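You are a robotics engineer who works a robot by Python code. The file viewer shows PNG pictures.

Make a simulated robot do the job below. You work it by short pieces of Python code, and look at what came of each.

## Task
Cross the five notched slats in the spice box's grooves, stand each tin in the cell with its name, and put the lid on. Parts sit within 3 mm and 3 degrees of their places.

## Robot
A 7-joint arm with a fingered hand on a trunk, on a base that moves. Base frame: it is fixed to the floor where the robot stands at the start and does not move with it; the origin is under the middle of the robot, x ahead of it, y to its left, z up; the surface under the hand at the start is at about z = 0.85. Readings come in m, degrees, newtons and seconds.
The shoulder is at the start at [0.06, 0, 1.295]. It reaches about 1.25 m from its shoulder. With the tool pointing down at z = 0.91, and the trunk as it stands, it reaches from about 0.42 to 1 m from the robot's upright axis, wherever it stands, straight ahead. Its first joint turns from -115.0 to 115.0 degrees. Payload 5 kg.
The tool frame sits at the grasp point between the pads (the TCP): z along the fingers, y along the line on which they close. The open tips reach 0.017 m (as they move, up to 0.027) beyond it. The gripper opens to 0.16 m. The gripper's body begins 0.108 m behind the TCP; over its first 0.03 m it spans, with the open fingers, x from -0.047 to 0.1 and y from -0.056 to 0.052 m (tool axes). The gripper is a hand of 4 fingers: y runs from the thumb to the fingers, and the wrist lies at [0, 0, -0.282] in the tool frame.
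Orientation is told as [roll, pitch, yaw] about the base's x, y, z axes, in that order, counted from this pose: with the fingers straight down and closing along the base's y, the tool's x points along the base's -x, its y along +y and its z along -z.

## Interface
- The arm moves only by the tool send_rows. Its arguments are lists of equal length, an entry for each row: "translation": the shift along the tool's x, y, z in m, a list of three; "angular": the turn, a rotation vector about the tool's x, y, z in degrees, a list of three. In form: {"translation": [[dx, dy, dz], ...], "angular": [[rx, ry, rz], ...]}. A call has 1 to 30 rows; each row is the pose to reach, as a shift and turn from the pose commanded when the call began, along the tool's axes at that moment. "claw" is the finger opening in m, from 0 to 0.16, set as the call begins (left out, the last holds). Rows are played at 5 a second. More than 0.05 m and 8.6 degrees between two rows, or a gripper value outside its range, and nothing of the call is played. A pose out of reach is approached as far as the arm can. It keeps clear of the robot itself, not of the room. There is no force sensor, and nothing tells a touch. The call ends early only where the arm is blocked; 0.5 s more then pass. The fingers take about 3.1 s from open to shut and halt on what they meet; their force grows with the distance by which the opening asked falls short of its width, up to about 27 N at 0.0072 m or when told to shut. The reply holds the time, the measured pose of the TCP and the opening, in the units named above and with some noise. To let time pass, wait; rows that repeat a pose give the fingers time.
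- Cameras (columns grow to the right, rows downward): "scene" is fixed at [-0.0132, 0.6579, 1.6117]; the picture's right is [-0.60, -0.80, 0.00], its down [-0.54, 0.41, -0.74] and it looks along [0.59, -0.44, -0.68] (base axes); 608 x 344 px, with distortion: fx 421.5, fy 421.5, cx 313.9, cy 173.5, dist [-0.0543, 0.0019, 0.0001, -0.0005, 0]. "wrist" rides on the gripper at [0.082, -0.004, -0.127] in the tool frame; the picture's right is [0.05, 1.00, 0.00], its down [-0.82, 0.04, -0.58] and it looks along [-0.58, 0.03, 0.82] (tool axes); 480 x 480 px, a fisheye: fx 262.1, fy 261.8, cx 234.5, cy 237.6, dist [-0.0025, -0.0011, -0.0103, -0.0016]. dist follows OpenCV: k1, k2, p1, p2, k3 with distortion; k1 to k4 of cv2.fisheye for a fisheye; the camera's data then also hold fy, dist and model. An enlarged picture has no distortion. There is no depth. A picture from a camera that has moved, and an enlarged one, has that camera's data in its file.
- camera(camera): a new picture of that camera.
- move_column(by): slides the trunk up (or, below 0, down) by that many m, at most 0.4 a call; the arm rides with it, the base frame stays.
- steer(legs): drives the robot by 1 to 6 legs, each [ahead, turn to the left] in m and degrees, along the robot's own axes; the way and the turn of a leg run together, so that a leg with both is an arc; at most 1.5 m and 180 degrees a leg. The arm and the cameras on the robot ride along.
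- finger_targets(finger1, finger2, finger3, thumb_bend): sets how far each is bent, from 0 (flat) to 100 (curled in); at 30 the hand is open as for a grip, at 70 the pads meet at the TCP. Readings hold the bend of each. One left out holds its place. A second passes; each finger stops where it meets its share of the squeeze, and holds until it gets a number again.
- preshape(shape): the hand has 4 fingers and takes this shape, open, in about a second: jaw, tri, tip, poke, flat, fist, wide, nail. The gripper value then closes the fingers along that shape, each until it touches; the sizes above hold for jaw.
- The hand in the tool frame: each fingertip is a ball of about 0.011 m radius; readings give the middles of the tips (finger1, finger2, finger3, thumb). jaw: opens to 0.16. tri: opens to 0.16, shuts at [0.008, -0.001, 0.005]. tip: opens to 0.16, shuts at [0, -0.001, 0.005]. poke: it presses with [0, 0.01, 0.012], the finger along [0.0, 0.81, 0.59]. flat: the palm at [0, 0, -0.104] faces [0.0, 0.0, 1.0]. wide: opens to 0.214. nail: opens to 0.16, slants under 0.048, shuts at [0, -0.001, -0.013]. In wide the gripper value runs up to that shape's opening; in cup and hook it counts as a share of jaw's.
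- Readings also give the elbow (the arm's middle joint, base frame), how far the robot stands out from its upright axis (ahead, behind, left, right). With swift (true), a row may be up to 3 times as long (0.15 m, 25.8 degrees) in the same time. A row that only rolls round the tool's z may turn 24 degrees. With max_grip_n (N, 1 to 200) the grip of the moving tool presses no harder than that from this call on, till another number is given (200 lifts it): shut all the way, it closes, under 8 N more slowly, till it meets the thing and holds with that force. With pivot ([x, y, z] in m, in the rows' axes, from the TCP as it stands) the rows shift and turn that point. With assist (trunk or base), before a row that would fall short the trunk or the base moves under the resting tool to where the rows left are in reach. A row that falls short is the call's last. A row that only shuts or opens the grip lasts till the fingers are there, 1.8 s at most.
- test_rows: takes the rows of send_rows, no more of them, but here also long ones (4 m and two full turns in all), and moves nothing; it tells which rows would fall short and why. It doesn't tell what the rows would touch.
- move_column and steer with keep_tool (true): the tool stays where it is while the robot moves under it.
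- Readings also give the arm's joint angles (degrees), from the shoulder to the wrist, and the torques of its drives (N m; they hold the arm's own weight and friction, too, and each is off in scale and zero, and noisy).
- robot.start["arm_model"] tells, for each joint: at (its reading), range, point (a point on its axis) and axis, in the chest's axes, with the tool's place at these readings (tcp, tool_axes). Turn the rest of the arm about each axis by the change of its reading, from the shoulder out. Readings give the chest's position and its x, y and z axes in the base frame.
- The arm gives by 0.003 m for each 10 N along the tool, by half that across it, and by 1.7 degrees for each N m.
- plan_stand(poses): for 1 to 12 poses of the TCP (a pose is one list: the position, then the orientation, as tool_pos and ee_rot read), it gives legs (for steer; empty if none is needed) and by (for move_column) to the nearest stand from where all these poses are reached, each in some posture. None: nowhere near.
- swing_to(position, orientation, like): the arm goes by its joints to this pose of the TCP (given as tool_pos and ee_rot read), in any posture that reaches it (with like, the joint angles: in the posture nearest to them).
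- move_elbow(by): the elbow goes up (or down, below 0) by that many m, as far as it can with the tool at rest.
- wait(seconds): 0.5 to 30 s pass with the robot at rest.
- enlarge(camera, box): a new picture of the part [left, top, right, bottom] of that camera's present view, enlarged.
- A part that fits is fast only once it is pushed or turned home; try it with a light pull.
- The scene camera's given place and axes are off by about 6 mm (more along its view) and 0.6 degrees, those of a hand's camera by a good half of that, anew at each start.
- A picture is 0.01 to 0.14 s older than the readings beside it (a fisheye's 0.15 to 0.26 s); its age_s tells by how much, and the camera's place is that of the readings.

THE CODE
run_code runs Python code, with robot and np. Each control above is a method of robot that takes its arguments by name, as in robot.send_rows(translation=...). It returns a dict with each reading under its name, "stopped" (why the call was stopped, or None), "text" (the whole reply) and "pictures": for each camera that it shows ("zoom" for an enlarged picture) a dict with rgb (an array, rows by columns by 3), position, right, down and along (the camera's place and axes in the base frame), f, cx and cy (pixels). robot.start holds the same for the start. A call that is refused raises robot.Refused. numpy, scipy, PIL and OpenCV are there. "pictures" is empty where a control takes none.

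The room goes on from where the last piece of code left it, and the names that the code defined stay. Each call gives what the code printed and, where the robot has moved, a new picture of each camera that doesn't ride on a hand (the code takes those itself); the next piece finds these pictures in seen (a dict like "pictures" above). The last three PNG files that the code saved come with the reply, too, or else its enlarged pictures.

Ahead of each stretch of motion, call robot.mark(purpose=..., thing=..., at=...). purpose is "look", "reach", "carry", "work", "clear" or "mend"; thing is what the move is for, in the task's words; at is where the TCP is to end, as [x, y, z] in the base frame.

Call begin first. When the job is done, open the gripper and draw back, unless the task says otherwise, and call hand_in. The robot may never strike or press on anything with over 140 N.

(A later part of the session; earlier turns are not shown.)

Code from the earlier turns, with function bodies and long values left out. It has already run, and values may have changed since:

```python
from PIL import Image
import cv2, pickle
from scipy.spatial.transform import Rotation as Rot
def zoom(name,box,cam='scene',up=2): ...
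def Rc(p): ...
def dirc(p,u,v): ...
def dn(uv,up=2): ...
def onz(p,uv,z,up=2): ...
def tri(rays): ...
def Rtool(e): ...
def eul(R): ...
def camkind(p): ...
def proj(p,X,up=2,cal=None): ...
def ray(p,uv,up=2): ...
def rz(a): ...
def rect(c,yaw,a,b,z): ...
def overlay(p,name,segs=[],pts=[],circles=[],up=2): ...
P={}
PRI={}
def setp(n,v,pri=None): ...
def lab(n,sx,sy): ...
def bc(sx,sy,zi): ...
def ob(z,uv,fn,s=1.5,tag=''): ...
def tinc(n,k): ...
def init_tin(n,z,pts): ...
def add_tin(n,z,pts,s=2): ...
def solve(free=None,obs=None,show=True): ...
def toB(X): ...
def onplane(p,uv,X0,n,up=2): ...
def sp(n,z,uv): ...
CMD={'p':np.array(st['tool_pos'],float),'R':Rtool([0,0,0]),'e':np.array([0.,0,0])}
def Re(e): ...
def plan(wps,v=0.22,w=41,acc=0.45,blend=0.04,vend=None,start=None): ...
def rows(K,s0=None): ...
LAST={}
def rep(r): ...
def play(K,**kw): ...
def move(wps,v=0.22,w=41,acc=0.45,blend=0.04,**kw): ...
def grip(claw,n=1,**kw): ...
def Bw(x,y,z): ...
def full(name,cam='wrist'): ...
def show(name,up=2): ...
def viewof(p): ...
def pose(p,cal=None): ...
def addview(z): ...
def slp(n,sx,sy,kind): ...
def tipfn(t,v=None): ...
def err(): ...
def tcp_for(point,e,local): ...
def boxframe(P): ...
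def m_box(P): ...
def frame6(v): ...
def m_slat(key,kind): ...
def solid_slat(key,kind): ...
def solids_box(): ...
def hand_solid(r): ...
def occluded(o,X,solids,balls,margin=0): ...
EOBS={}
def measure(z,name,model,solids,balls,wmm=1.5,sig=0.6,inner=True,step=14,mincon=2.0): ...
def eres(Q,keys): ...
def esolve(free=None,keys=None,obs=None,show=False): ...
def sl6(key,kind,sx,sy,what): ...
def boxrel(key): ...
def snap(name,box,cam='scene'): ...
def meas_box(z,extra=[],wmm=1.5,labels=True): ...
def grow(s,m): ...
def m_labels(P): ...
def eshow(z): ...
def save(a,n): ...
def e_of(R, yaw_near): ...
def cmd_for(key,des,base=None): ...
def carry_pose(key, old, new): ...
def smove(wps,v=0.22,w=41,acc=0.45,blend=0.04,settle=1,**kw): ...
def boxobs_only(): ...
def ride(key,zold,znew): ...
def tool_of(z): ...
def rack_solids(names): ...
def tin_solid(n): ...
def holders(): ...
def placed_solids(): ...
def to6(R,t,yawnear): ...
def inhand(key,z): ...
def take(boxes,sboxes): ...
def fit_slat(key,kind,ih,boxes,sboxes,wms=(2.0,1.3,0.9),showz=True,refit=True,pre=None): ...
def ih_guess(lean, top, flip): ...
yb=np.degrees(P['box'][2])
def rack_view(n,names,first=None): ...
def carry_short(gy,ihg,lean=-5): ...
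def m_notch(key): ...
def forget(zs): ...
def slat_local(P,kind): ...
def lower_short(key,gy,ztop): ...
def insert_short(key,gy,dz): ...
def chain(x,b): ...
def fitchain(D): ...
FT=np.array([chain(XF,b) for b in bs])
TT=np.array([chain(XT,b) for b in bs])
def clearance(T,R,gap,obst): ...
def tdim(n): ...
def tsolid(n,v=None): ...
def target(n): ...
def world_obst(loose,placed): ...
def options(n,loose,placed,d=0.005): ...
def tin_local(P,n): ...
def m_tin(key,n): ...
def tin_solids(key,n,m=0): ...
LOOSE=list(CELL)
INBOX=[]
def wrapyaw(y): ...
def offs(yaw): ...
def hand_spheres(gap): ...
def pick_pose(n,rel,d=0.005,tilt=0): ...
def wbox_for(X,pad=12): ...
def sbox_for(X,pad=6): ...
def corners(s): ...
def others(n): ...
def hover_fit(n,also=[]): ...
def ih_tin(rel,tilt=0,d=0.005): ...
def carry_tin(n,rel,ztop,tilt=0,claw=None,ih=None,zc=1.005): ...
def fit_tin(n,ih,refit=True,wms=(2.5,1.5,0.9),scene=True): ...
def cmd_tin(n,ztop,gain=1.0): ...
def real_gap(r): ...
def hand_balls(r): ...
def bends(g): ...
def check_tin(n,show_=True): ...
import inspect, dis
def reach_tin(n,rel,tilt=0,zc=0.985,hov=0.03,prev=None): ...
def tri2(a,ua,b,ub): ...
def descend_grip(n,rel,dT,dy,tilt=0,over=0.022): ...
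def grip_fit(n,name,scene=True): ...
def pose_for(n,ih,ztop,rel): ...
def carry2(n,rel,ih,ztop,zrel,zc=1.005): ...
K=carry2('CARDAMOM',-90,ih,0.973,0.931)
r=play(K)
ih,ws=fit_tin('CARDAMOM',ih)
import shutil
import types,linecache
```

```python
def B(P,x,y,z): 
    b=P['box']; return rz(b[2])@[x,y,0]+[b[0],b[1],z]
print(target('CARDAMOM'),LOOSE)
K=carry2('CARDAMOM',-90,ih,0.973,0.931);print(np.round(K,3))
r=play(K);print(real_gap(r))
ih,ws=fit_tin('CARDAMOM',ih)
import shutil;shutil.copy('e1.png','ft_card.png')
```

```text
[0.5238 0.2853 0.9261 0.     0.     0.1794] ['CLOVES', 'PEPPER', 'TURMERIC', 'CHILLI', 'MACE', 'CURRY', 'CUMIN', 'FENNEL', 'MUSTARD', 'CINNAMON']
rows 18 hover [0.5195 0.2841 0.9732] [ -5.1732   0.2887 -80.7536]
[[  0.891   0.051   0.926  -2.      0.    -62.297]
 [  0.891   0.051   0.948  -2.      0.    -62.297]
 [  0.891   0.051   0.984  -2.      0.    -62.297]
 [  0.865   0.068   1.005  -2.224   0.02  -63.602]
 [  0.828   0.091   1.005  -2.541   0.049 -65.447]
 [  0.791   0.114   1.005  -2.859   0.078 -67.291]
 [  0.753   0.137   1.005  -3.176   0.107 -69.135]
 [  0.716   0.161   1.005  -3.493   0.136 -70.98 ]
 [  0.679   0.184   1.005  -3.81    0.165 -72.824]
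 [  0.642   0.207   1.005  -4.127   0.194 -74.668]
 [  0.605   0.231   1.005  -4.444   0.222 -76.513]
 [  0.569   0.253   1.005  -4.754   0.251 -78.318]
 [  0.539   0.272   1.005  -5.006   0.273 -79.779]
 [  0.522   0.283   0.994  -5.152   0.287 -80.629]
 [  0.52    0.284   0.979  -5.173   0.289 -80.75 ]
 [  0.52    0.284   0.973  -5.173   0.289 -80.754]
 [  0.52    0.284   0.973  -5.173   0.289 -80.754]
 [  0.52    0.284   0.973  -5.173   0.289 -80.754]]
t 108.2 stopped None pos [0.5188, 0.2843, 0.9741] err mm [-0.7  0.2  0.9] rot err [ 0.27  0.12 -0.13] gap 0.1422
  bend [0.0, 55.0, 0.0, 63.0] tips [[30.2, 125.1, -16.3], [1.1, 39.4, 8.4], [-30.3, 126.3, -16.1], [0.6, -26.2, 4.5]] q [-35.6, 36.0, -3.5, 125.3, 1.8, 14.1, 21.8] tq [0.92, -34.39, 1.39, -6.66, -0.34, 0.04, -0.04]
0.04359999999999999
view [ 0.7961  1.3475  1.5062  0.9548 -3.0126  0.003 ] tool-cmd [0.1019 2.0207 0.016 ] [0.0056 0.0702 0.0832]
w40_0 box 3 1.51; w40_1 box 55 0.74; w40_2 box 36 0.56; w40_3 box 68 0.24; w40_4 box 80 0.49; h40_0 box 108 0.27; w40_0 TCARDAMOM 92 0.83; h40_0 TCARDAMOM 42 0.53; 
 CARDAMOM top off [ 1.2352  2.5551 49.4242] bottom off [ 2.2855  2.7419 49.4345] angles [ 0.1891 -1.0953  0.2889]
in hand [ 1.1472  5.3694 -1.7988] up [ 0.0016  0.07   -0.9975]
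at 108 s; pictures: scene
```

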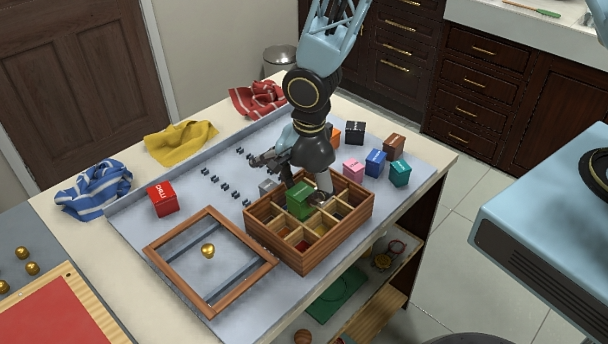

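View /workdir/runs/start0/ft_card.png

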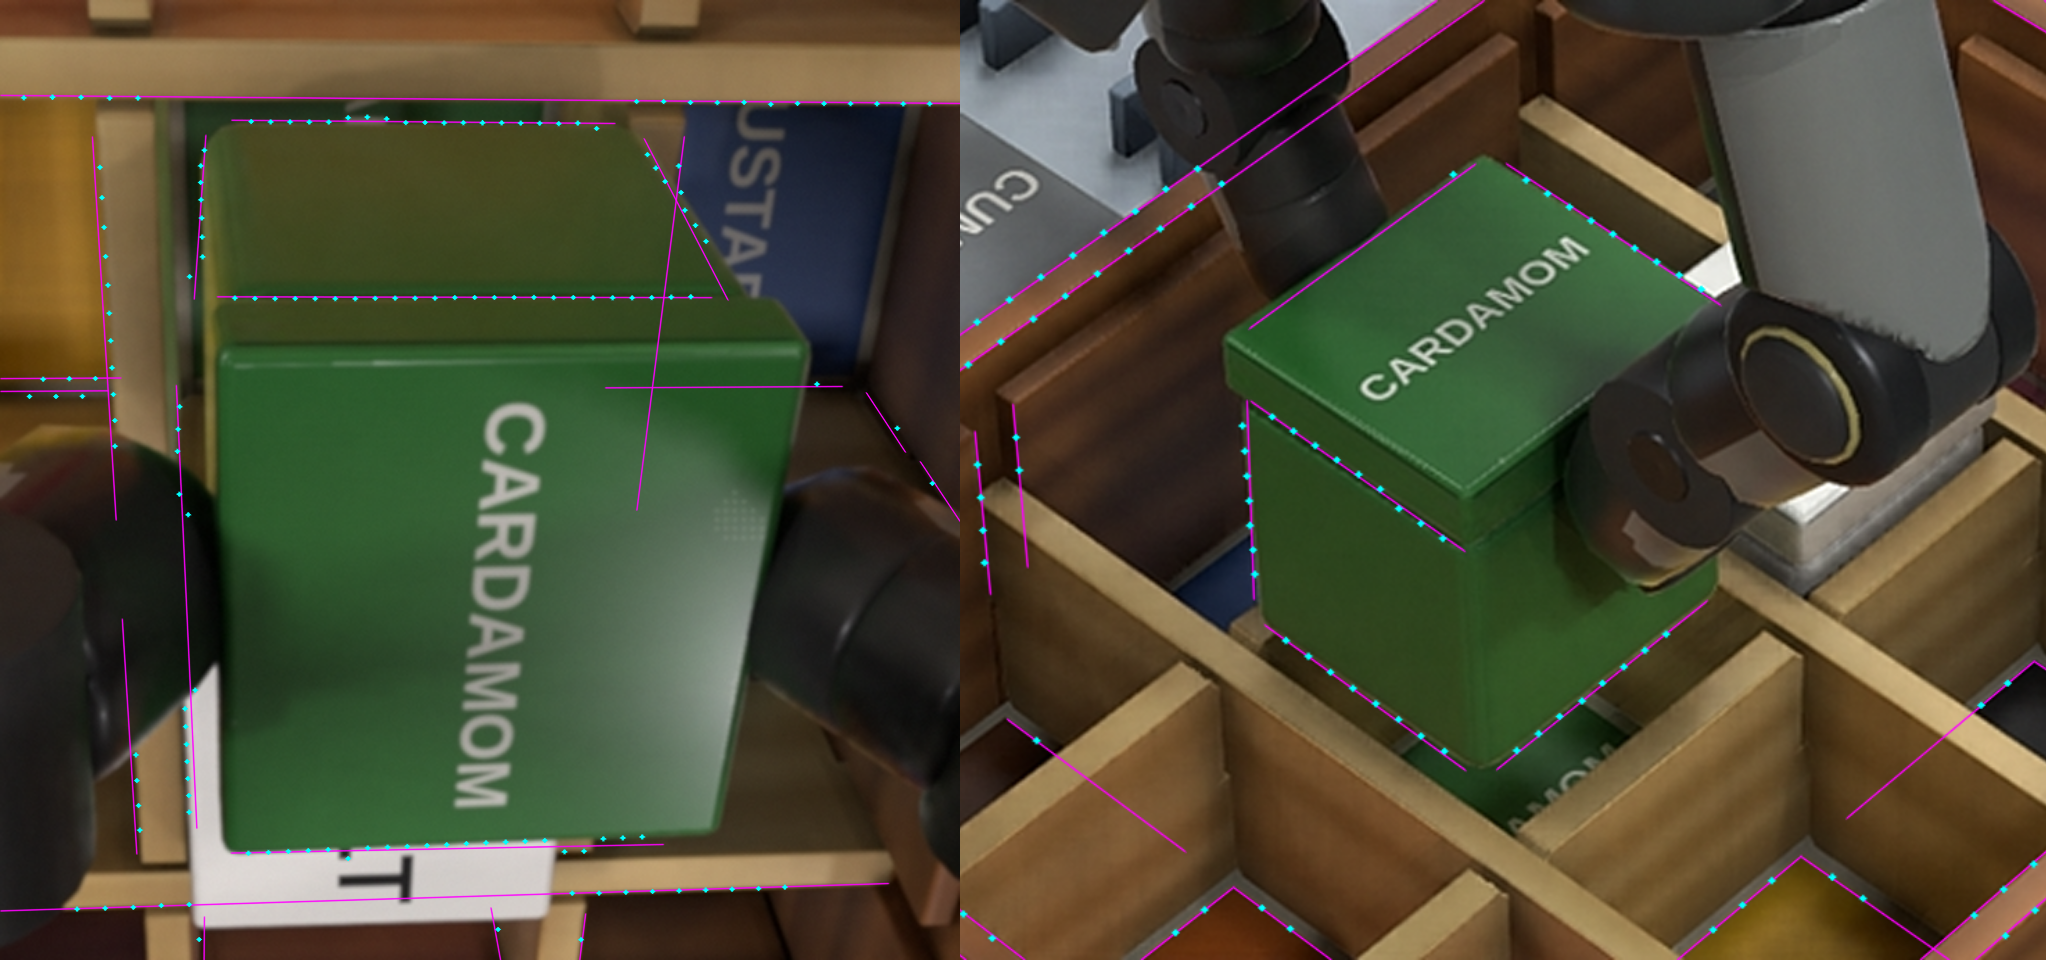

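```python
ih0=(Rot.from_rotvec([1.0,0,0],degrees=True).as_matrix()@Re([-5.17,0,-90]).T, np.array([0.0012,0.0073,0.0003]))
print(ih0[0][:,2])
ih,ws=fit_tin('CARDAMOM',ih0,wms=(2.0,1.5,1.2,0.8))
Image.open('e1.png').save('ft_card2.png')
```

```text
[ 0.      0.1075 -0.9942]
view [ 0.8943  1.3719  1.494   0.9054 -2.7879  1.0816] tool-cmd [0.2582 2.069  0.0016] [0.0027 0.0831 0.145 ]
w41_0 box 4 1.61; w41_1 box 56 0.56; w41_2 box 35 0.47; w41_3 box 67 0.2; w41_4 box 79 0.47; h41_0 box 104 0.13; w41_0 TCARDAMOM 121 0.47; h41_0 TCARDAMOM 45 0.73; 
 CARDAMOM top off [ 4.2376  2.2    48.426 ] bottom off [ 1.7794  2.3586 48.4811] angles [ 0.1244  2.5641 -0.9167]
in hand [ 0.8051  8.1172 -0.5693] up [ 0.0031  0.1332 -0.9911]
at 108 s; pictures: none, as the robot has not moved
```

View /workdir/runs/start0/ft_card2.png

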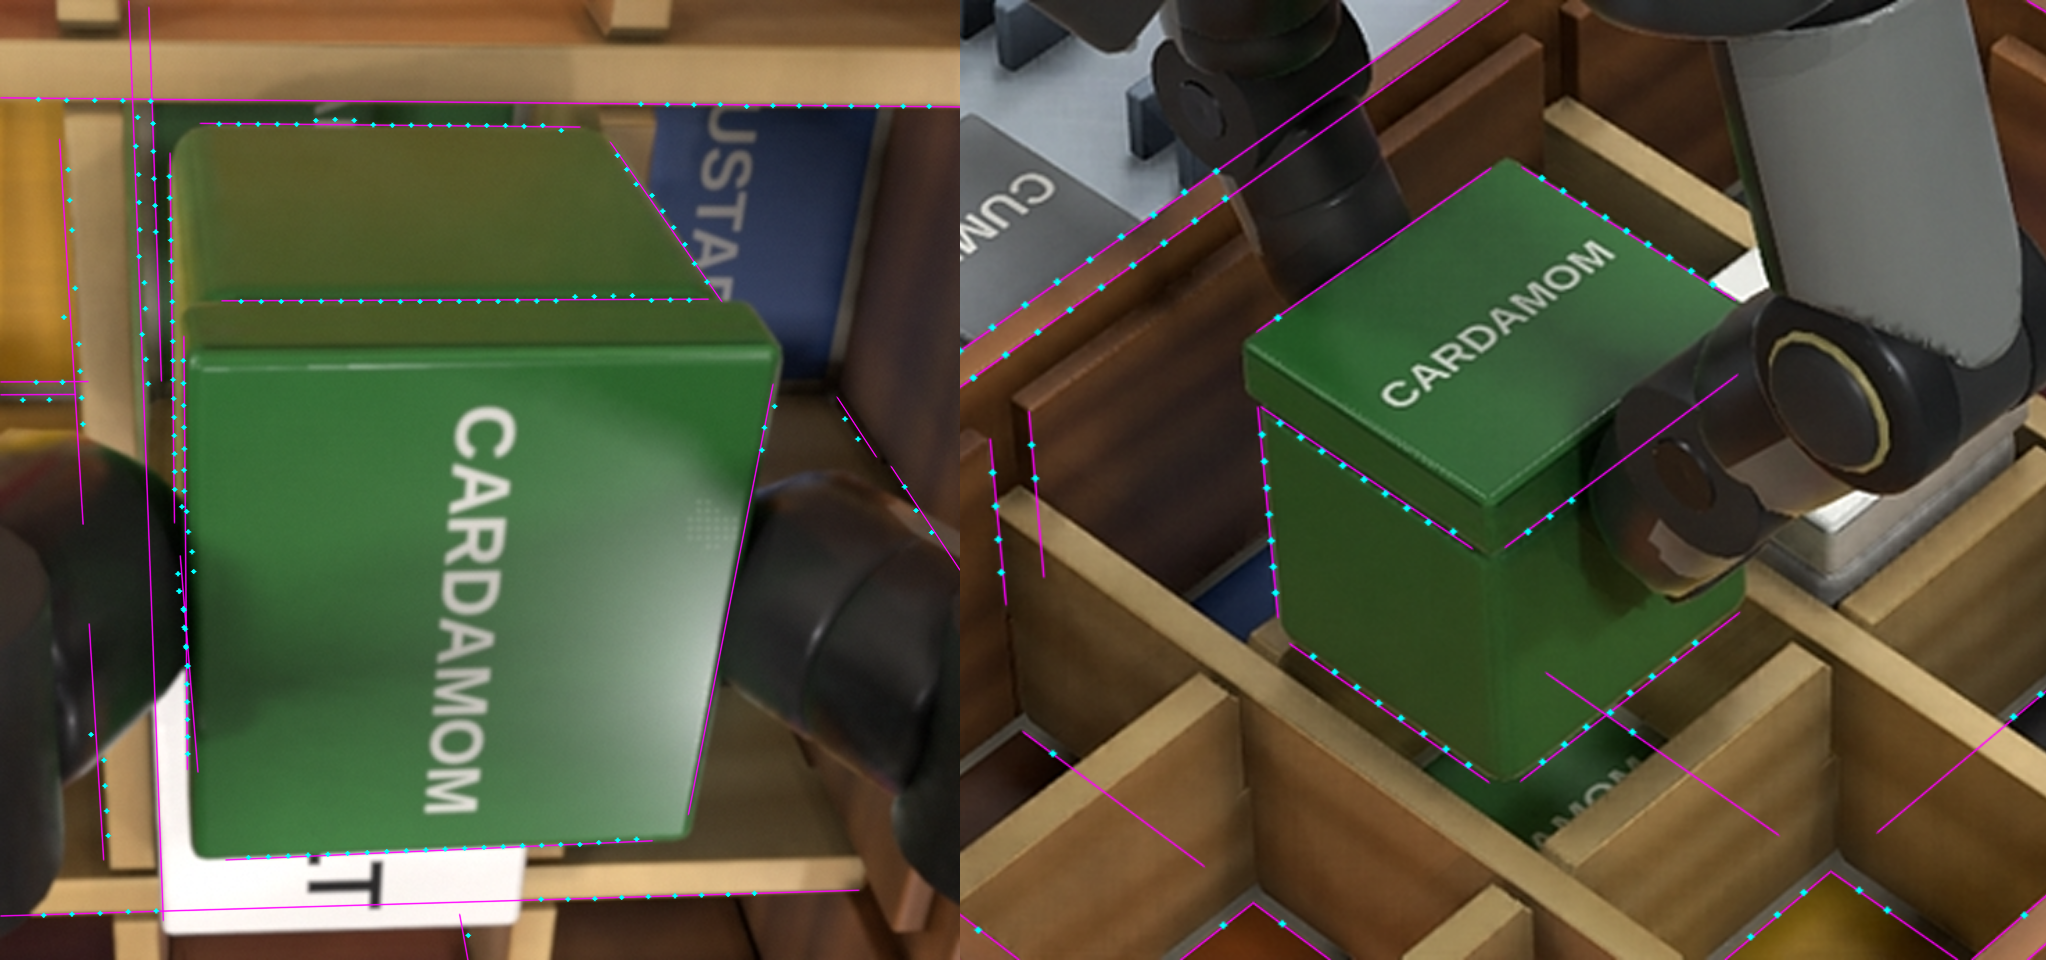

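```python
def hand_spheres2(yf,yt,zf=6.0,zt=3.9):
    f=FT[np.argmin(np.abs(FT[:,3,0]-yf))].copy();t=TT[np.argmin(np.abs(TT[:,3,0]-yt))].copy()
    for c,z,y in((f,zf,yf),(t,zt,yt)):
        dz=c[3,1]-z;c[3,1]-=dz;c[2,1]-=dz*0.8;c[2,0]+=dz*0.4;c[1,0]+=dz*0.8
        dy_=y-c[3,0];c[3,0]+=dy_;c[2,0]+=0.8*dy_;c[1,0]+=0.5*dy_
    ch=[('f2',np.c_[np.zeros(4),f],[14,13.5,12.5,11]),('th',np.c_[np.zeros(4),-t[:,0],t[:,1]],[16,16,14,13]),
        ('f1',np.array([[30,38,-112],[30,82,-66],[30,108,-36],[30,124,-14.5]]),[14,13.5,12.5,11]),('f3',np.array([[-30,38,-112],[-30,82,-66],[-30,108,-36],[-30,124,-14]]),[14,13.5,12.5,11])]
    return [(n,(c[i]*(1-s)+c[i+1]*s)/1000,(r[i]*(1-s)+r[i+1]*s)/1000) for n,c,r in ch for i in range(3) for s in np.linspace(0,1,8)]
def tips_of(r): ft=np.array(r['fingertips'])*1000;return ft[1,1],-ft[3,1],ft[1,2],ft[3,2]
def clear2(T,R,tp,obst):
    sp=hand_spheres2(*tp);C=T+np.array([s[1] for s in sp])@R.T;rr=np.array([s[2] for s in sp]);res=[]
    for name,(Ro,c,hs) in obst:
        q=np.abs((C-c)@Ro)-hs;d=np.linalg.norm(np.maximum(q,0),axis=1)+np.minimum(q.max(1),0)-rr;i=np.argmin(d);res.append((round(float(d[i])*1000,1),name,sp[i][0]))
    return sorted(res)[:3]
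_hb2=hand_balls
def hand_balls(r):
    if r.get('shape')!='fingers': return _hb2(r)
    T=np.array(r['tool_pos']);R=Rtool(r['ee_rot']);return [(T+R@c,rr+0.003) for n,c,rr in hand_spheres2(*tips_of(r))]
def rel_height(n,ih,opn,margin=1.0):
    tg=target(n);Rt=rz(P['box'][2])@ih[0].T;ob=world_obst(LOOSE,[m for m in INBOX if m!=n]);tp=tips_of(LAST)
    for zt in np.arange(0.9262,0.975,0.0005):
        T=np.r_[tg[:2],zt]-Rt@ih[1]
        c=min(clear2(T,Rt,(tp[0]+(opn[0]-tp[0])*s,tp[1]+(opn[1]-tp[1])*s,tp[2],tp[3]),ob)[0] for s in (0,0.33,0.66,1))
        if c[0]>margin: break
    print('release top z',round(zt*1000,1),'drop',round(zt*1000-926.1,1),c);return float(zt)
def bends2(yf,yt): return dict(finger2=float(56-(yf-39.1)/2.05),thumb_bend=float(55-(yt-42.5)/1.98))
opn=(44.5,39.5)
zt=rel_height('CARDAMOM',ih,opn)
pa,ea=cmd_tin('CARDAMOM',0.9715);pb,eb=cmd_tin('CARDAMOM',zt);print(pa,ea,pb,eb,CMD)
```

```text
release top z 937.2 drop 11.1 (1.3, 'PL2', 'th')
[0.5159 0.281  0.9698] [ -7.7375   0.1689 -79.825 ] [0.5159 0.281  0.9355] [ -7.7375   0.1689 -79.825 ] {'p': array([0.5195, 0.2841, 0.9732]), 'R': array([[-0.1609,  0.983 ,  0.0882],
       [ 0.987 ,  0.1598,  0.0195],
       [ 0.005 ,  0.0902, -0.9959]]), 'e': array([ -5.1732,   0.2887, -80.7536])}
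at 108 s; pictures: none, as the robot has not moved
```

```python
r=smove([(pa,ea),(pb,eb)],v=0.06,w=12,acc=0.2,blend=0.002,settle=1)
ih,ws=fit_tin('CARDAMOM',ih,wms=(1.8,1.2,0.8))
Image.open('e1.png').resize((1536,720)).save('ft_card3.png')
```

```text
t 109.8 stopped None pos [0.5173, 0.2815, 0.9353] err mm [ 1.4  0.5 -0.2] rot err [0.24 0.09 0.3 ] gap 0.1422
  bend [0.0, 55.0, 0.0, 63.0] tips [[30.2, 125.1, -16.3], [1.1, 39.4, 8.4], [-30.3, 126.3, -16.1], [0.6, -26.2, 4.5]] q [-37.3, 39.9, -4.7, 126.8, 1.4, 6.3, 22.5] tq [0.89, -35.46, 0.88, -6.4, -0.24, 0.02, -0.13]
view [-0.5766 -1.2614  0.4518  0.8988 -3.2932 -1.2735] tool-cmd [0.4845 1.4652 0.3172] [-0.0109 -0.0063 -0.3411]
w42_1 box 76 0.37; w42_2 box 54 0.41; w42_3 box 85 0.31; w42_4 box 67 0.4; h42_0 box 107 0.19; w42_0 TCARDAMOM 76 0.25; h42_0 TCARDAMOM 27 0.84; 
 CARDAMOM top off [ 0.1103 -0.6384 11.6812] bottom off [ 0.2804 -0.413  11.6819] angles [ 0.2363 -0.1752 -0.5042]
in hand [ 0.8785  8.113  -0.8482] up [-0.0014  0.1317 -0.9913]
at 110 s; pictures: scene, ft_card3.png
```

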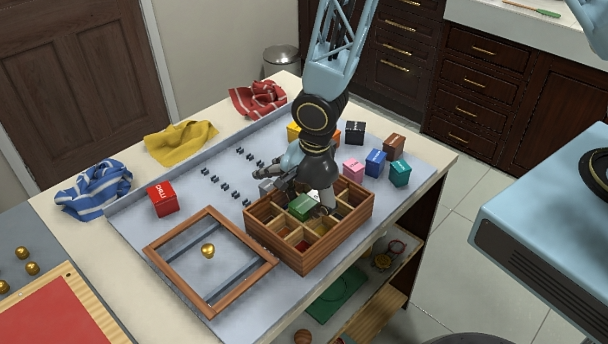

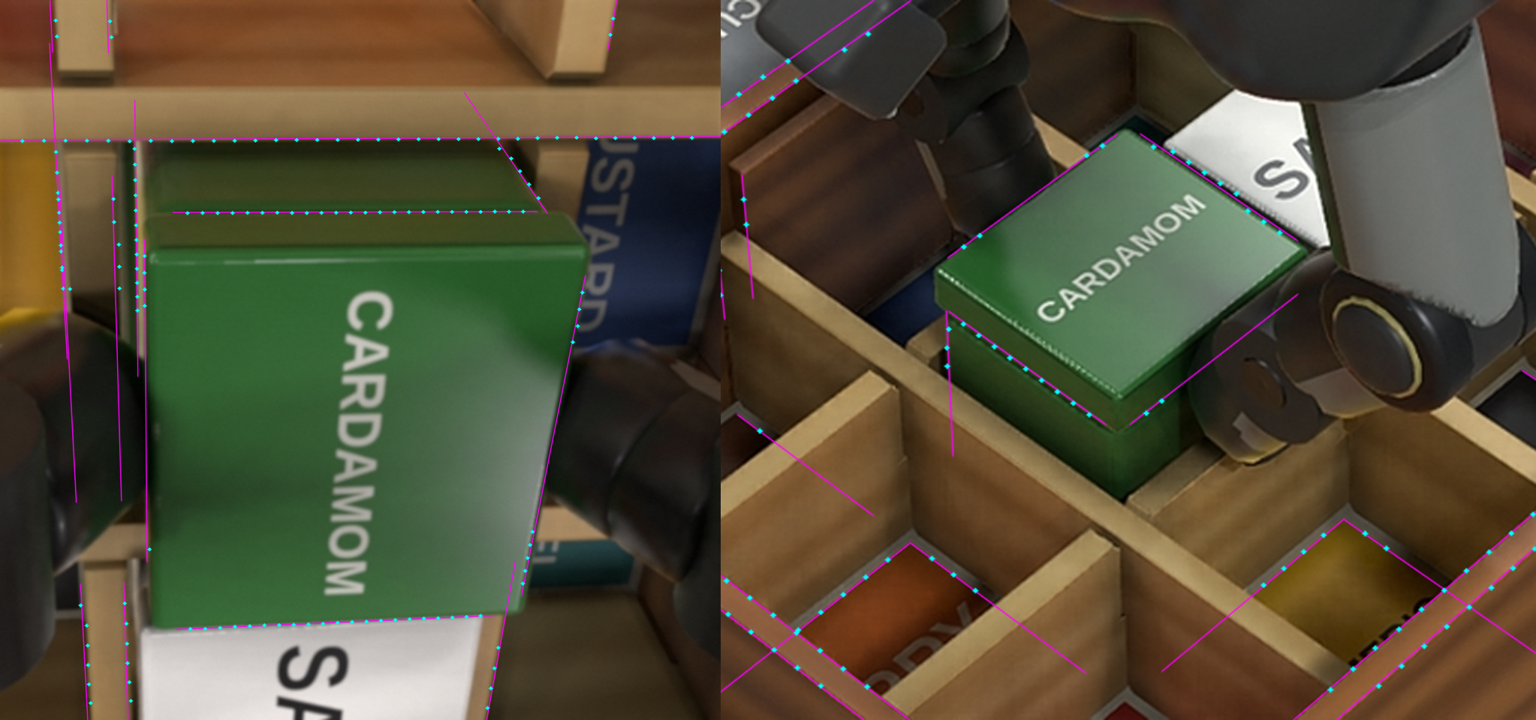

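```python
robot.mark(purpose='clear',thing='cardamom tin',at=[float(CMD['p'][0]),float(CMD['p'][1]),0.985])
r=robot.finger_targets(**bends2(*opn));rep(r);print(real_gap(r))
check_tin('CARDAMOM')
```

```text
t 110.9 stopped None pos [0.5173, 0.2814, 0.9357] err mm [1.4 0.4 0.2] rot err [0.14 0.09 0.3 ] gap 0.1554
  bend [0.0, 53.0, 0.0, 56.0] tips [[30.2, 125.1, -16.3], [0.0, 44.9, 7.3], [-30.3, 126.3, -16.1], [-0.4, -40.1, 4.0]] q [-37.3, 39.9, -4.7, 126.9, 1.4, 6.2, 22.5] tq [0.57, -34.51, 0.52, -5.42, -0.27, 0.13, -0.09]
0.063
tool-cmd [ 1.0034  1.4608 -0.0674] tcp z 0.935460810351967
w43_0 TCARDAMOM 113 0.68; h43_0 TCARDAMOM 47 0.28; 
 CARDAMOM OFF [ 1.6593 -1.0964  0.4795] angles [-0.009   0.322  -0.3632]
at 111 s; pictures: scene, chk33.png
```

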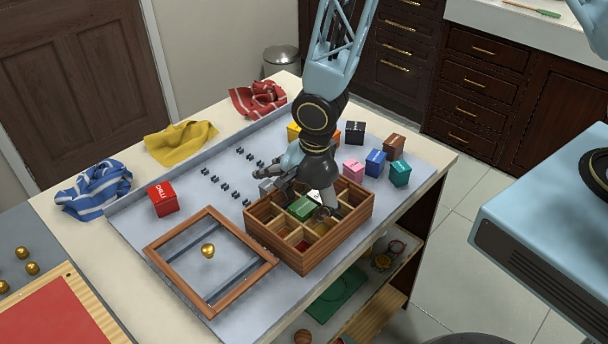

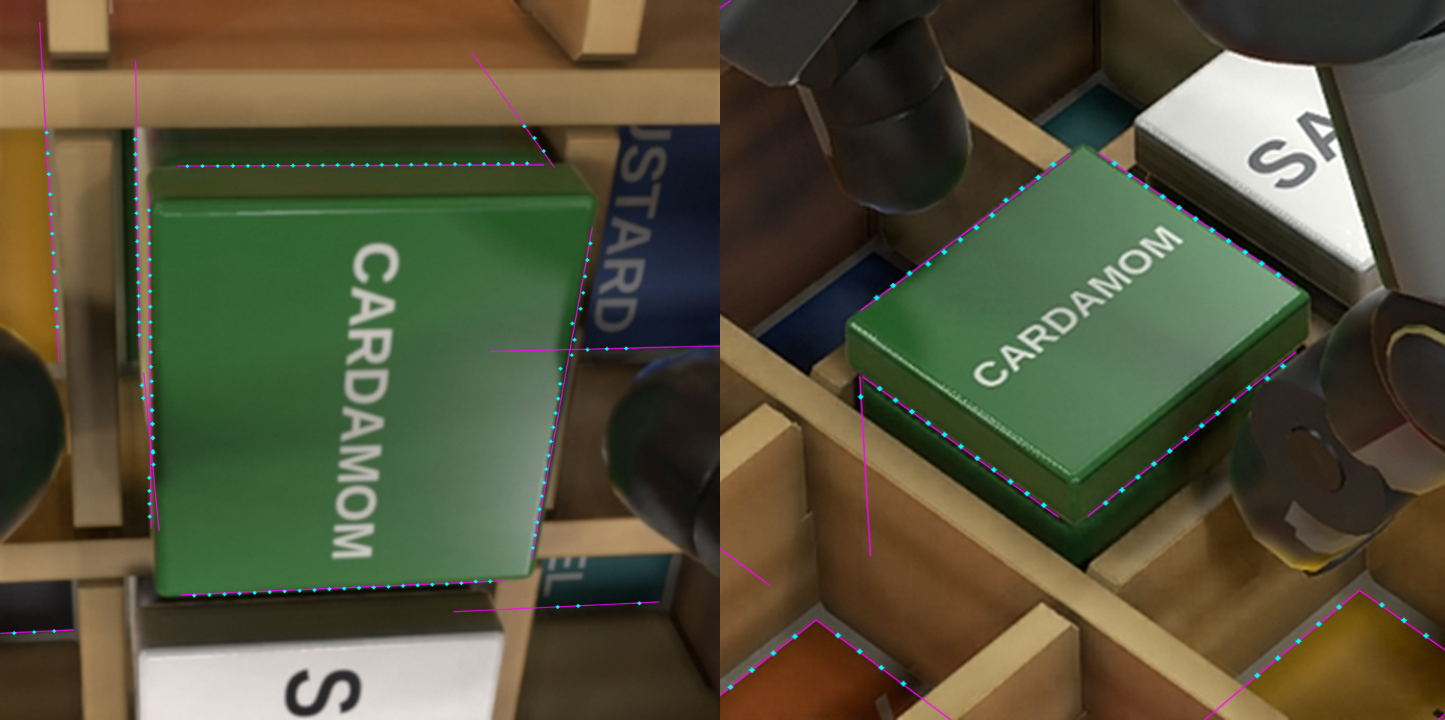

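```python
LEAN=-2.5
def grip_c(): tp=tips_of(LAST);return (tp[0]-tp[1])/2000
def pick_pose(n,rel,d=0.005,tilt=0,cy=None):
    w=tdim(n)[0 if abs(rel)==90 else 1];cy=grip_c() if cy is None else cy
    e=np.array([LEAN,tilt,wrapyaw(np.degrees(P['T'+n][5])+rel)])
    return tcp_for(P['T'+n][:3]-[0,0,d],e,[0.0004,cy,0.006]),e,w
def ih_tin(rel,tilt=0,d=0.005,cy=None):
    cy=grip_c() if cy is None else cy
    R=Re([LEAN,tilt,rel]);return R.T,np.array([0.0004,cy,0.006])+R.T@[0,0,d]
def descend_grip(n,rel,dT,dy,tilt=0,d=0.005):
    cy=grip_c();des,e,w=pick_pose(n,rel,d,tilt=tilt);e[2]=CMD['e'][2]+((e[2]-dy-CMD['e'][2]+180)%360-180)
    p1=des-np.r_[dT[:2],-0.0003]
    r=smove([(p1+[0,0,0.018],e),(p1,e)],v=0.07,w=20,blend=0.01,settle=0)
    r=robot.finger_targets(**bends2(w*500+cy*1000-2,w*500-cy*1000+8.0));rep(r);print('real gap',real_gap(r)*1000,'w',w*1000,'centre',cy*1000,'->',grip_c()*1000)
    return r,w
def pick_check(n,rel,tilt=0,d=0.005):
    des,e,w=pick_pose(n,rel,d,tilt=tilt);ob=world_obst([m for m in LOOSE if m!=n],INBOX)
    print(n,np.round(des,4),e,'w',w,'gap',real_gap(LAST),clear2(des,Re(e),tips_of(LAST),ob))
pick_check('TURMERIC',0)
K=reach_tin('TURMERIC',0);print(np.round(K,3));print(robot.test_rows(**rows(K))['text'])
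```

```text
TURMERIC [0.791  0.1033 0.9193] [-2.5     0.     19.9736] w 0.05 gap 0.063 [(39.8, 'CLOVES', 'f2'), (52.0, 'CURRY', 'th'), (86.4, 'box', 'f1')]
rows 19
[[  0.516   0.281   0.943  -7.737   0.169 -79.825]
 [  0.516   0.281   0.965  -7.737   0.169 -79.825]
 [  0.531   0.271   0.984  -7.452   0.16  -74.392]
 [  0.554   0.256   0.985  -7.017   0.146 -66.095]
 [  0.576   0.241   0.985  -6.581   0.132 -57.782]
 [  0.599   0.226   0.985  -6.144   0.118 -49.469]
 [  0.622   0.212   0.985  -5.708   0.103 -41.156]
 [  0.645   0.197   0.985  -5.272   0.089 -32.843]
 [  0.668   0.182   0.985  -4.836   0.075 -24.53 ]
 [  0.691   0.167   0.985  -4.399   0.061 -16.218]
 [  0.713   0.152   0.985  -3.963   0.047  -7.905]
 [  0.736   0.137   0.985  -3.527   0.033   0.408]
 [  0.759   0.122   0.985  -3.101   0.019   8.53 ]
 [  0.777   0.11    0.985  -2.756   0.008  15.088]
 [  0.788   0.103   0.97   -2.536   0.001  19.286]
 [  0.79    0.102   0.955  -2.501   0.     19.955]
 [  0.79    0.102   0.95   -2.5     0.     19.974]
 [  0.79    0.102   0.95   -2.5     0.     19.974]
 [  0.79    0.102   0.95   -2.5     0.     19.974]]
every row is in reach
fingertips at the last pose, as now bent (base frame): [[0.719, 0.209, 0.971], [0.774, 0.144, 0.944], [0.776, 0.23, 0.971], [0.803, 0.064, 0.943]]
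at 111 s; pictures: scene
```

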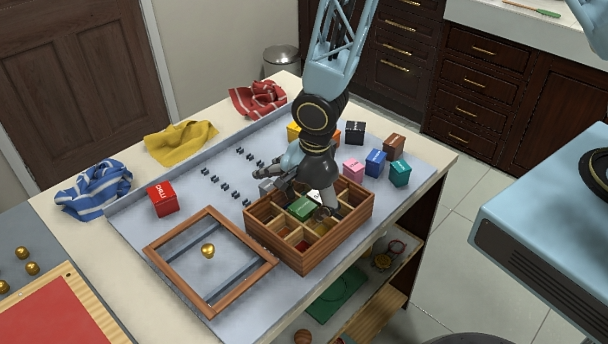

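```python
r=play(K)
dT,dy,im=hover_fit('TURMERIC',['CURRY'])
save(cv2.resize(im,None,fx=0.7,fy=0.7),'hv_turm')
```

```text
t 114.7 stopped None pos [0.7905, 0.1009, 0.9503] err mm [ 0.5 -0.7  0.4] rot err [-0.2   0.3   0.09] gap 0.1557
  bend [0.0, 53.0, 0.0, 56.0] tips [[30.2, 125.1, -16.3], [0.0, 44.9, 7.3], [-30.3, 126.3, -16.1], [-0.4, -40.1, 4.0]] q [13.0, 57.0, 30.1, 89.3, -33.5, 43.7, -79.4] tq [0.65, -45.68, 8.97, -9.81, -0.05, 0.3, 0.01]
TURMERIC moved [0.6927 0.9283 0.8337] 0.019141009208172445 res 0.6743874129321297
CURRY moved [-0.1771  1.6387 -0.0055] -0.1929763119100115 res 0.4374800792067033
tool-cmd [ 0.9969  1.4948 -0.1963] [ 0.0524  0.1878 -0.023 ]
at 115 s; pictures: scene, hv_turm.png
```

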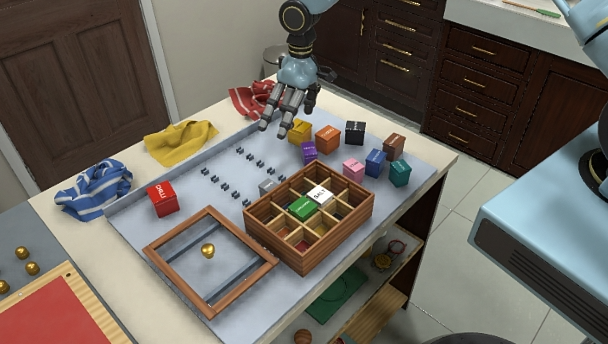

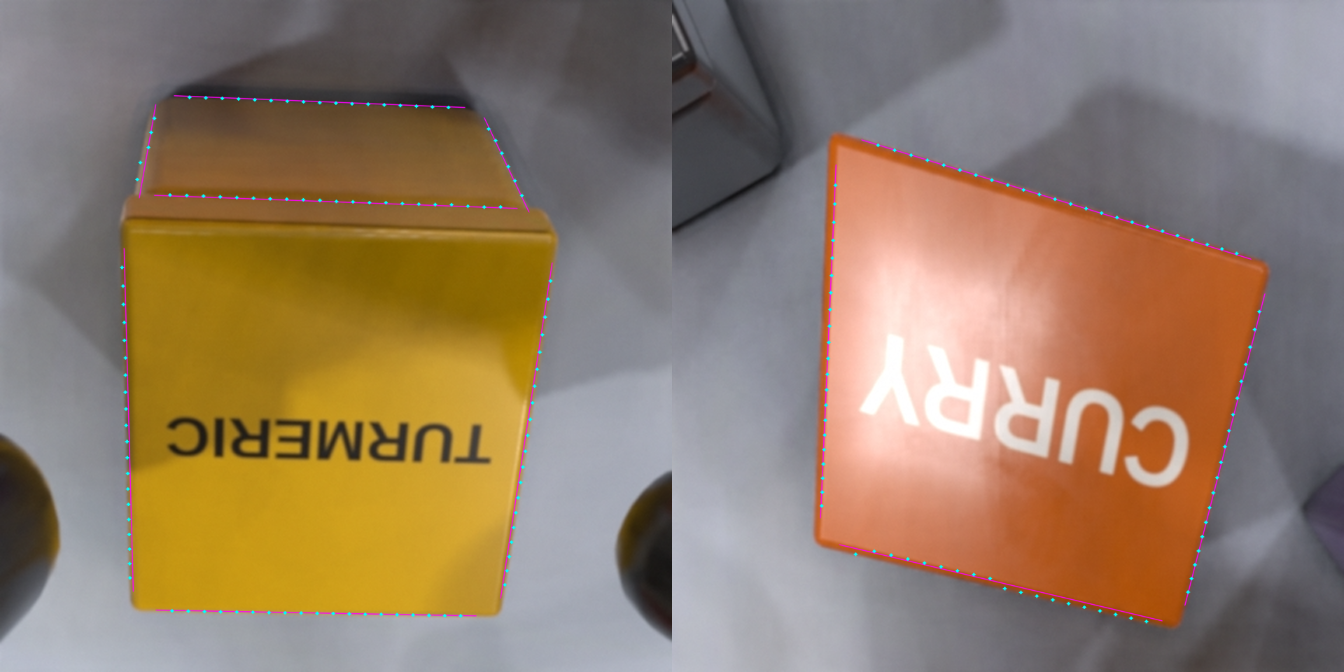

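```python
ihn=ih_tin(0)
r,w=descend_grip('TURMERIC',0,dT,dy)
ih=grip_fit('TURMERIC','gf_turm');print(ihn)
```

```text
t 116.0 stopped None pos [0.7902, 0.103, 0.9189] err mm [-0.5  0.3 -1.5] rot err [-0.2   0.29  0.13] gap 0.1557
  bend [0.0, 53.0, 0.0, 56.0] tips [[30.2, 125.1, -16.3], [0.0, 44.9, 7.3], [-30.3, 126.3, -16.1], [-0.4, -40.1, 4.0]] q [12.1, 59.3, 28.9, 88.7, -34.3, 41.8, -78.9] tq [1.73, -45.67, 9.22, -9.25, -0.25, 0.19, -0.06]
t 117.1 stopped None pos [0.7906, 0.1011, 0.9199] err mm [-0.1 -1.6 -0.5] rot err [-0.2   0.29  0.13] gap 0.1457
  bend [0.0, 55.0, 0.0, 61.0] tips [[30.2, 125.1, -16.3], [0.4, 40.2, 8.4], [-30.3, 126.3, -16.1], [-0.4, -29.5, 3.4]] q [12.1, 59.2, 28.9, 88.7, -34.3, 41.8, -78.9] tq [-0.06, -45.59, 10.47, -7.87, 0.34, 0.42, -0.16]
real gap 47.7 w 50.0 centre 2.4000000000000057 -> 5.350000000000001
w45_0 TTURMERIC 100 1.12; h45_0 TTURMERIC 28 1.34; 
moved [-1.3548  1.8206  0.8086] [-2.0402 -0.2884  0.03  ]
in hand [0.8566 4.8228 0.3068] up [ 0.0062  0.0806 -0.9967]
(array([[-1.    ,  0.    ,  0.    ],
       [ 0.    ,  0.999 ,  0.0436],
       [ 0.    ,  0.0436, -0.999 ]]), array([0.0004, 0.0026, 0.001 ]))
at 117 s; pictures: scene, gf_turm.png
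```

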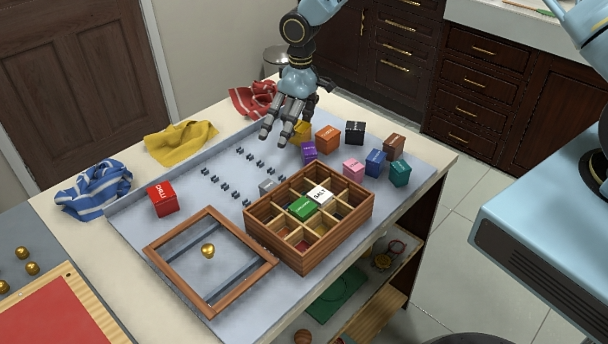

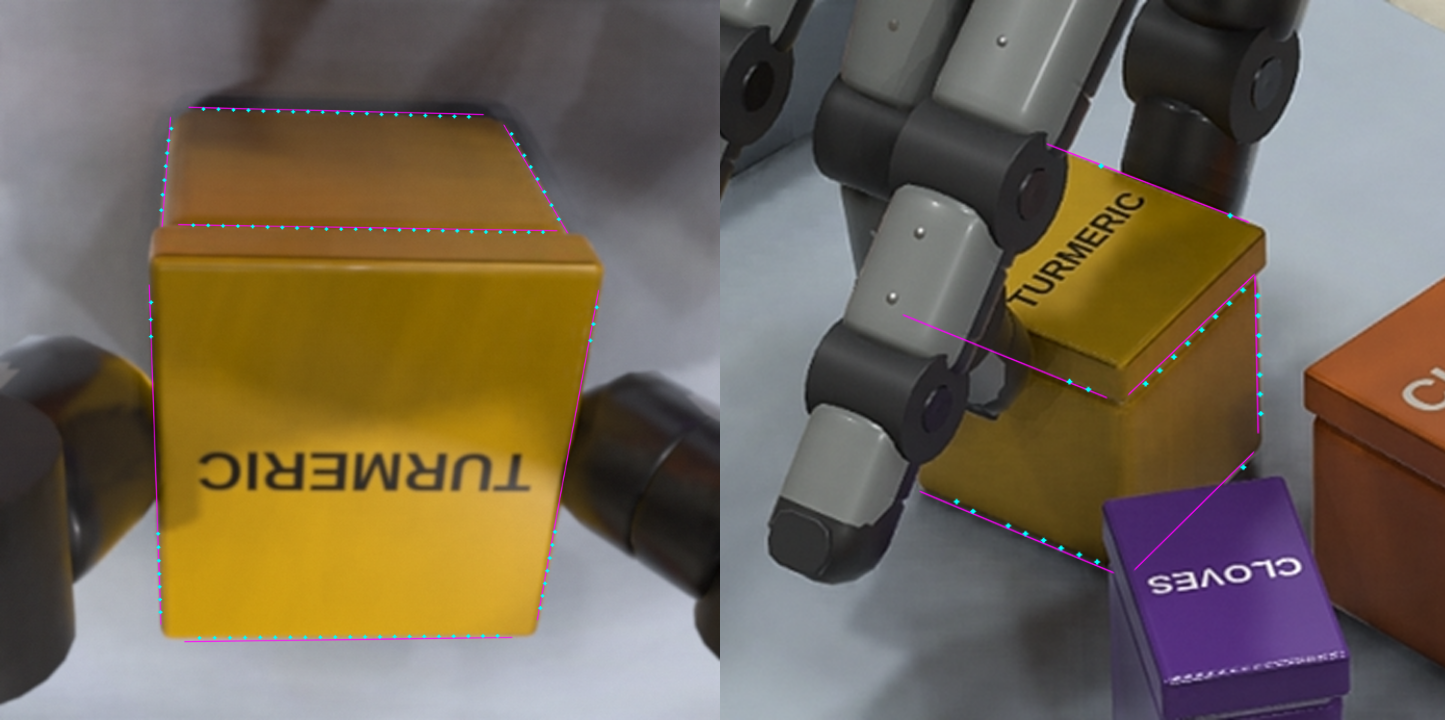

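```python
def descend_grip(n,rel,dT,dy,tilt=0,d=0.005,tofs=10.8):
    cy=grip_c();des,e,w=pick_pose(n,rel,d,tilt=tilt);e[2]=CMD['e'][2]+((e[2]-dy-CMD['e'][2]+180)%360-180)
    p1=des-np.r_[dT[:2],-0.0003]
    r=smove([(p1+[0,0,0.018],e),(p1,e)],v=0.07,w=20,blend=0.01,settle=0)
    r=robot.finger_targets(**bends2(w*500+cy*1000-2,w*500-cy*1000+tofs));rep(r);print('real gap',real_gap(r)*1000,'w',w*1000,'centre',cy*1000,'->',grip_c()*1000)
    return r,w
def ih_update(ih,tp0):
    tp=tips_of(LAST);dc=((tp[0]-tp[1])-(tp0[0]-tp0[1]))/2000;dz=((tp[2]+tp[3])-(tp0[2]+tp0[3]))/2000
    da=np.arctan2(tp[2]-tp[3],tp[0]+tp[1])-np.arctan2(tp0[2]-tp0[3],tp0[0]+tp0[1])+dc*8
    print('in-hand shift',dc*1000,dz*1000,np.degrees(da))
    return Rot.from_rotvec([da,0,0]).as_matrix()@ih[0],ih[1]+[0,dc,dz]
def fit_show(n,ih,name,wms=(2.5,1.8,1.2,0.8)):
    ih,ws=fit_tin(n,ih,wms=wms);Image.open('e1.png').resize((1536,720)).save(name+'.png');return ih
ih=(ih[0],ih[1]+[0,0.0006,0]);tp0=tips_of(LAST)
LOOSE.remove('TURMERIC')
K=carry2('TURMERIC',0,ih,0.988,0.935,zc=1.01);print(np.round(K,3))
r=play(K);print(real_gap(r))
ih=fit_show('TURMERIC',ih_update(ih,tp0),'ft_turm')
```

```text
rows 17 hover [0.4654 0.2677 0.9885] [-4.6225  0.3553 10.0866]
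[[ 0.791  0.103  0.927 -2.5    0.    20.016]
 [ 0.791  0.103  0.947 -2.5    0.    20.016]
 [ 0.791  0.103  0.979 -2.5    0.    20.016]
 [ 0.774  0.111  1.009 -2.607  0.018 19.517]
 [ 0.737  0.13   1.01  -2.848  0.058 18.389]
 [ 0.7    0.149  1.01  -3.089  0.099 17.259]
 [ 0.663  0.167  1.01  -3.331  0.139 16.13 ]
 [ 0.626  0.186  1.01  -3.572  0.179 15.   ]
 [ 0.589  0.205  1.01  -3.814  0.22  13.871]
 [ 0.552  0.224  1.01  -4.055  0.26  12.741]
 [ 0.517  0.241  1.01  -4.284  0.299 11.668]
 [ 0.489  0.255  1.01  -4.465  0.329 10.821]
 [ 0.47   0.265  1.006 -4.59   0.35  10.238]
 [ 0.466  0.268  0.993 -4.622  0.355 10.09 ]
 [ 0.465  0.268  0.988 -4.622  0.355 10.087]
 [ 0.465  0.268  0.988 -4.622  0.355 10.087]
 [ 0.465  0.268  0.988 -4.622  0.355 10.087]]
t 120.6 stopped None pos [0.4657, 0.269, 0.9882] err mm [ 0.3  1.3 -0.3] rot err [-0.08 -0.15 -0.11] gap 0.1443
  bend [0.0, 54.0, 0.0, 61.0] tips [[30.2, 125.1, -16.3], [-0.4, 40.5, 7.9], [-30.3, 126.3, -16.1], [0.2, -29.1, 3.0]] q [-10.0, 34.7, 24.1, 130.7, -30.1, 18.0, -41.4] tq [0.3, -30.65, 4.66, -6.26, -0.22, 0.29, -0.11]
0.047599999999999996
in-hand shift 0.34999999999999787 -0.4500000000000002 0.08439611371984353
view [-0.7235  0.2088 -0.3882  0.2473  2.2509 -1.4566] tool-cmd [ 0.8144  1.8833 -0.2589] [ 0.0152 -0.0296  0.0883]
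w46_0 box 68 0.46; w46_1 box 55 0.41; w46_2 box 29 0.36; w46_3 box 73 0.36; w46_4 box 73 0.28; h46_0 box 113 0.25; w46_0 TTURMERIC 97 0.82; h46_0 TTURMERIC 37 0.49; 
 TURMERIC top off [ 0.1091  2.196  62.1009] bottom off [ 0.5319  1.072  62.114 ] angles [-1.1808 -0.4134  1.3211]
in hand [0.5915 7.3892 0.6058] up [ 0.0134  0.1011 -0.9948]
at 121 s; pictures: scene, ft_turm.png
```

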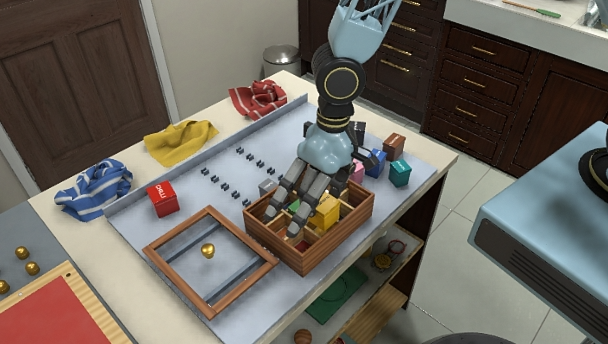

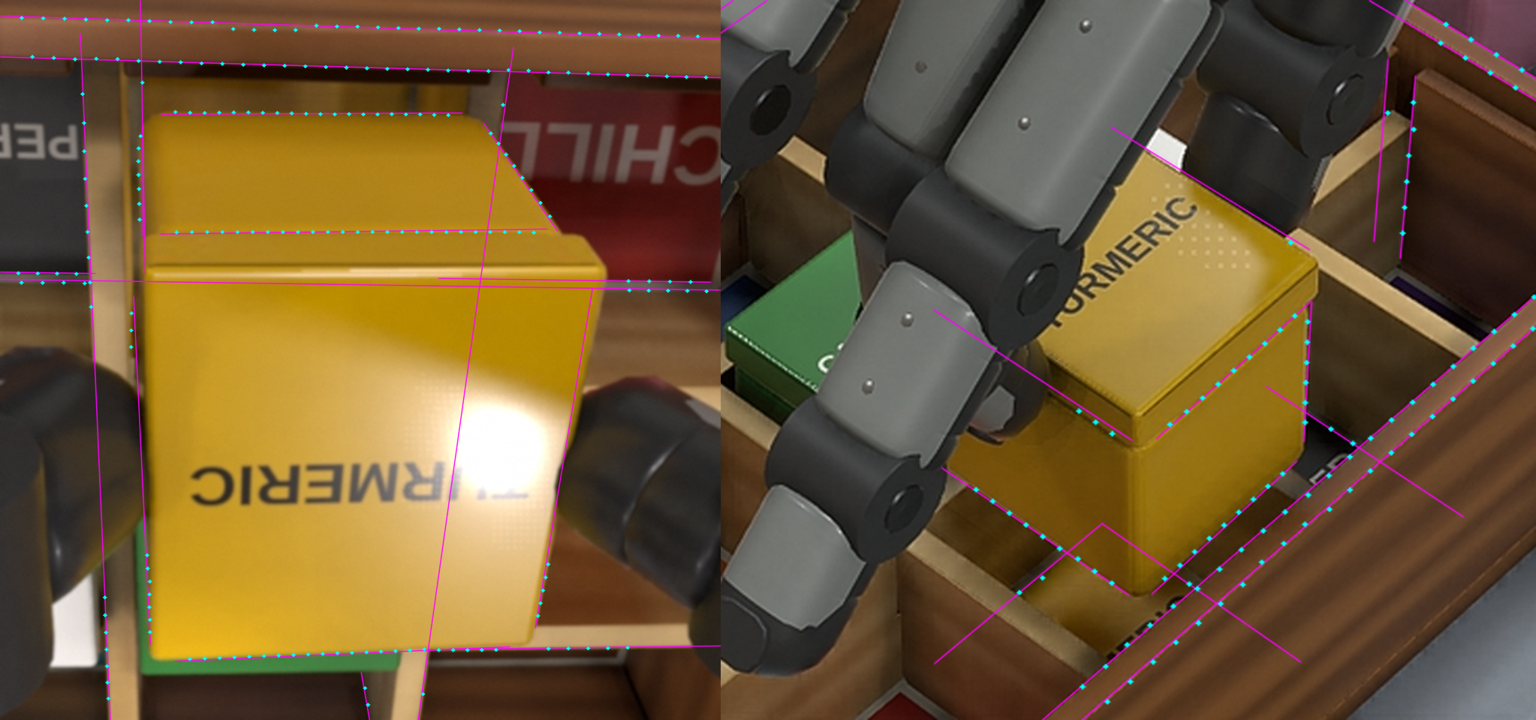

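```python
ih=fit_show('TURMERIC',(ih[0],ih[1]+[0,0.0005,0]),'ft_turm2',wms=(1.8,1.5,1.2,0.8))
```

```text
view [-0.7047  0.2448 -0.3075  0.0568  2.5052 -1.1472] tool-cmd [ 0.7918  1.9198 -0.2039] [ 0.0043 -0.015   0.106 ]
w47_0 box 48 0.44; w47_1 box 55 0.34; w47_2 box 27 0.31; w47_3 box 73 0.36; w47_4 box 74 0.31; h47_0 box 112 0.3; w47_0 TTURMERIC 109 0.34; h47_0 TTURMERIC 39 0.44; 
 TURMERIC top off [ 0.1695  3.0252 62.1537] bottom off [ 0.5447  0.7355 62.2027] angles [-2.3865 -0.3875  0.0818]
in hand [0.5141 8.1762 0.6702] up [ 0.0128  0.122  -0.9924]
at 121 s; pictures: ft_turm2.png
```

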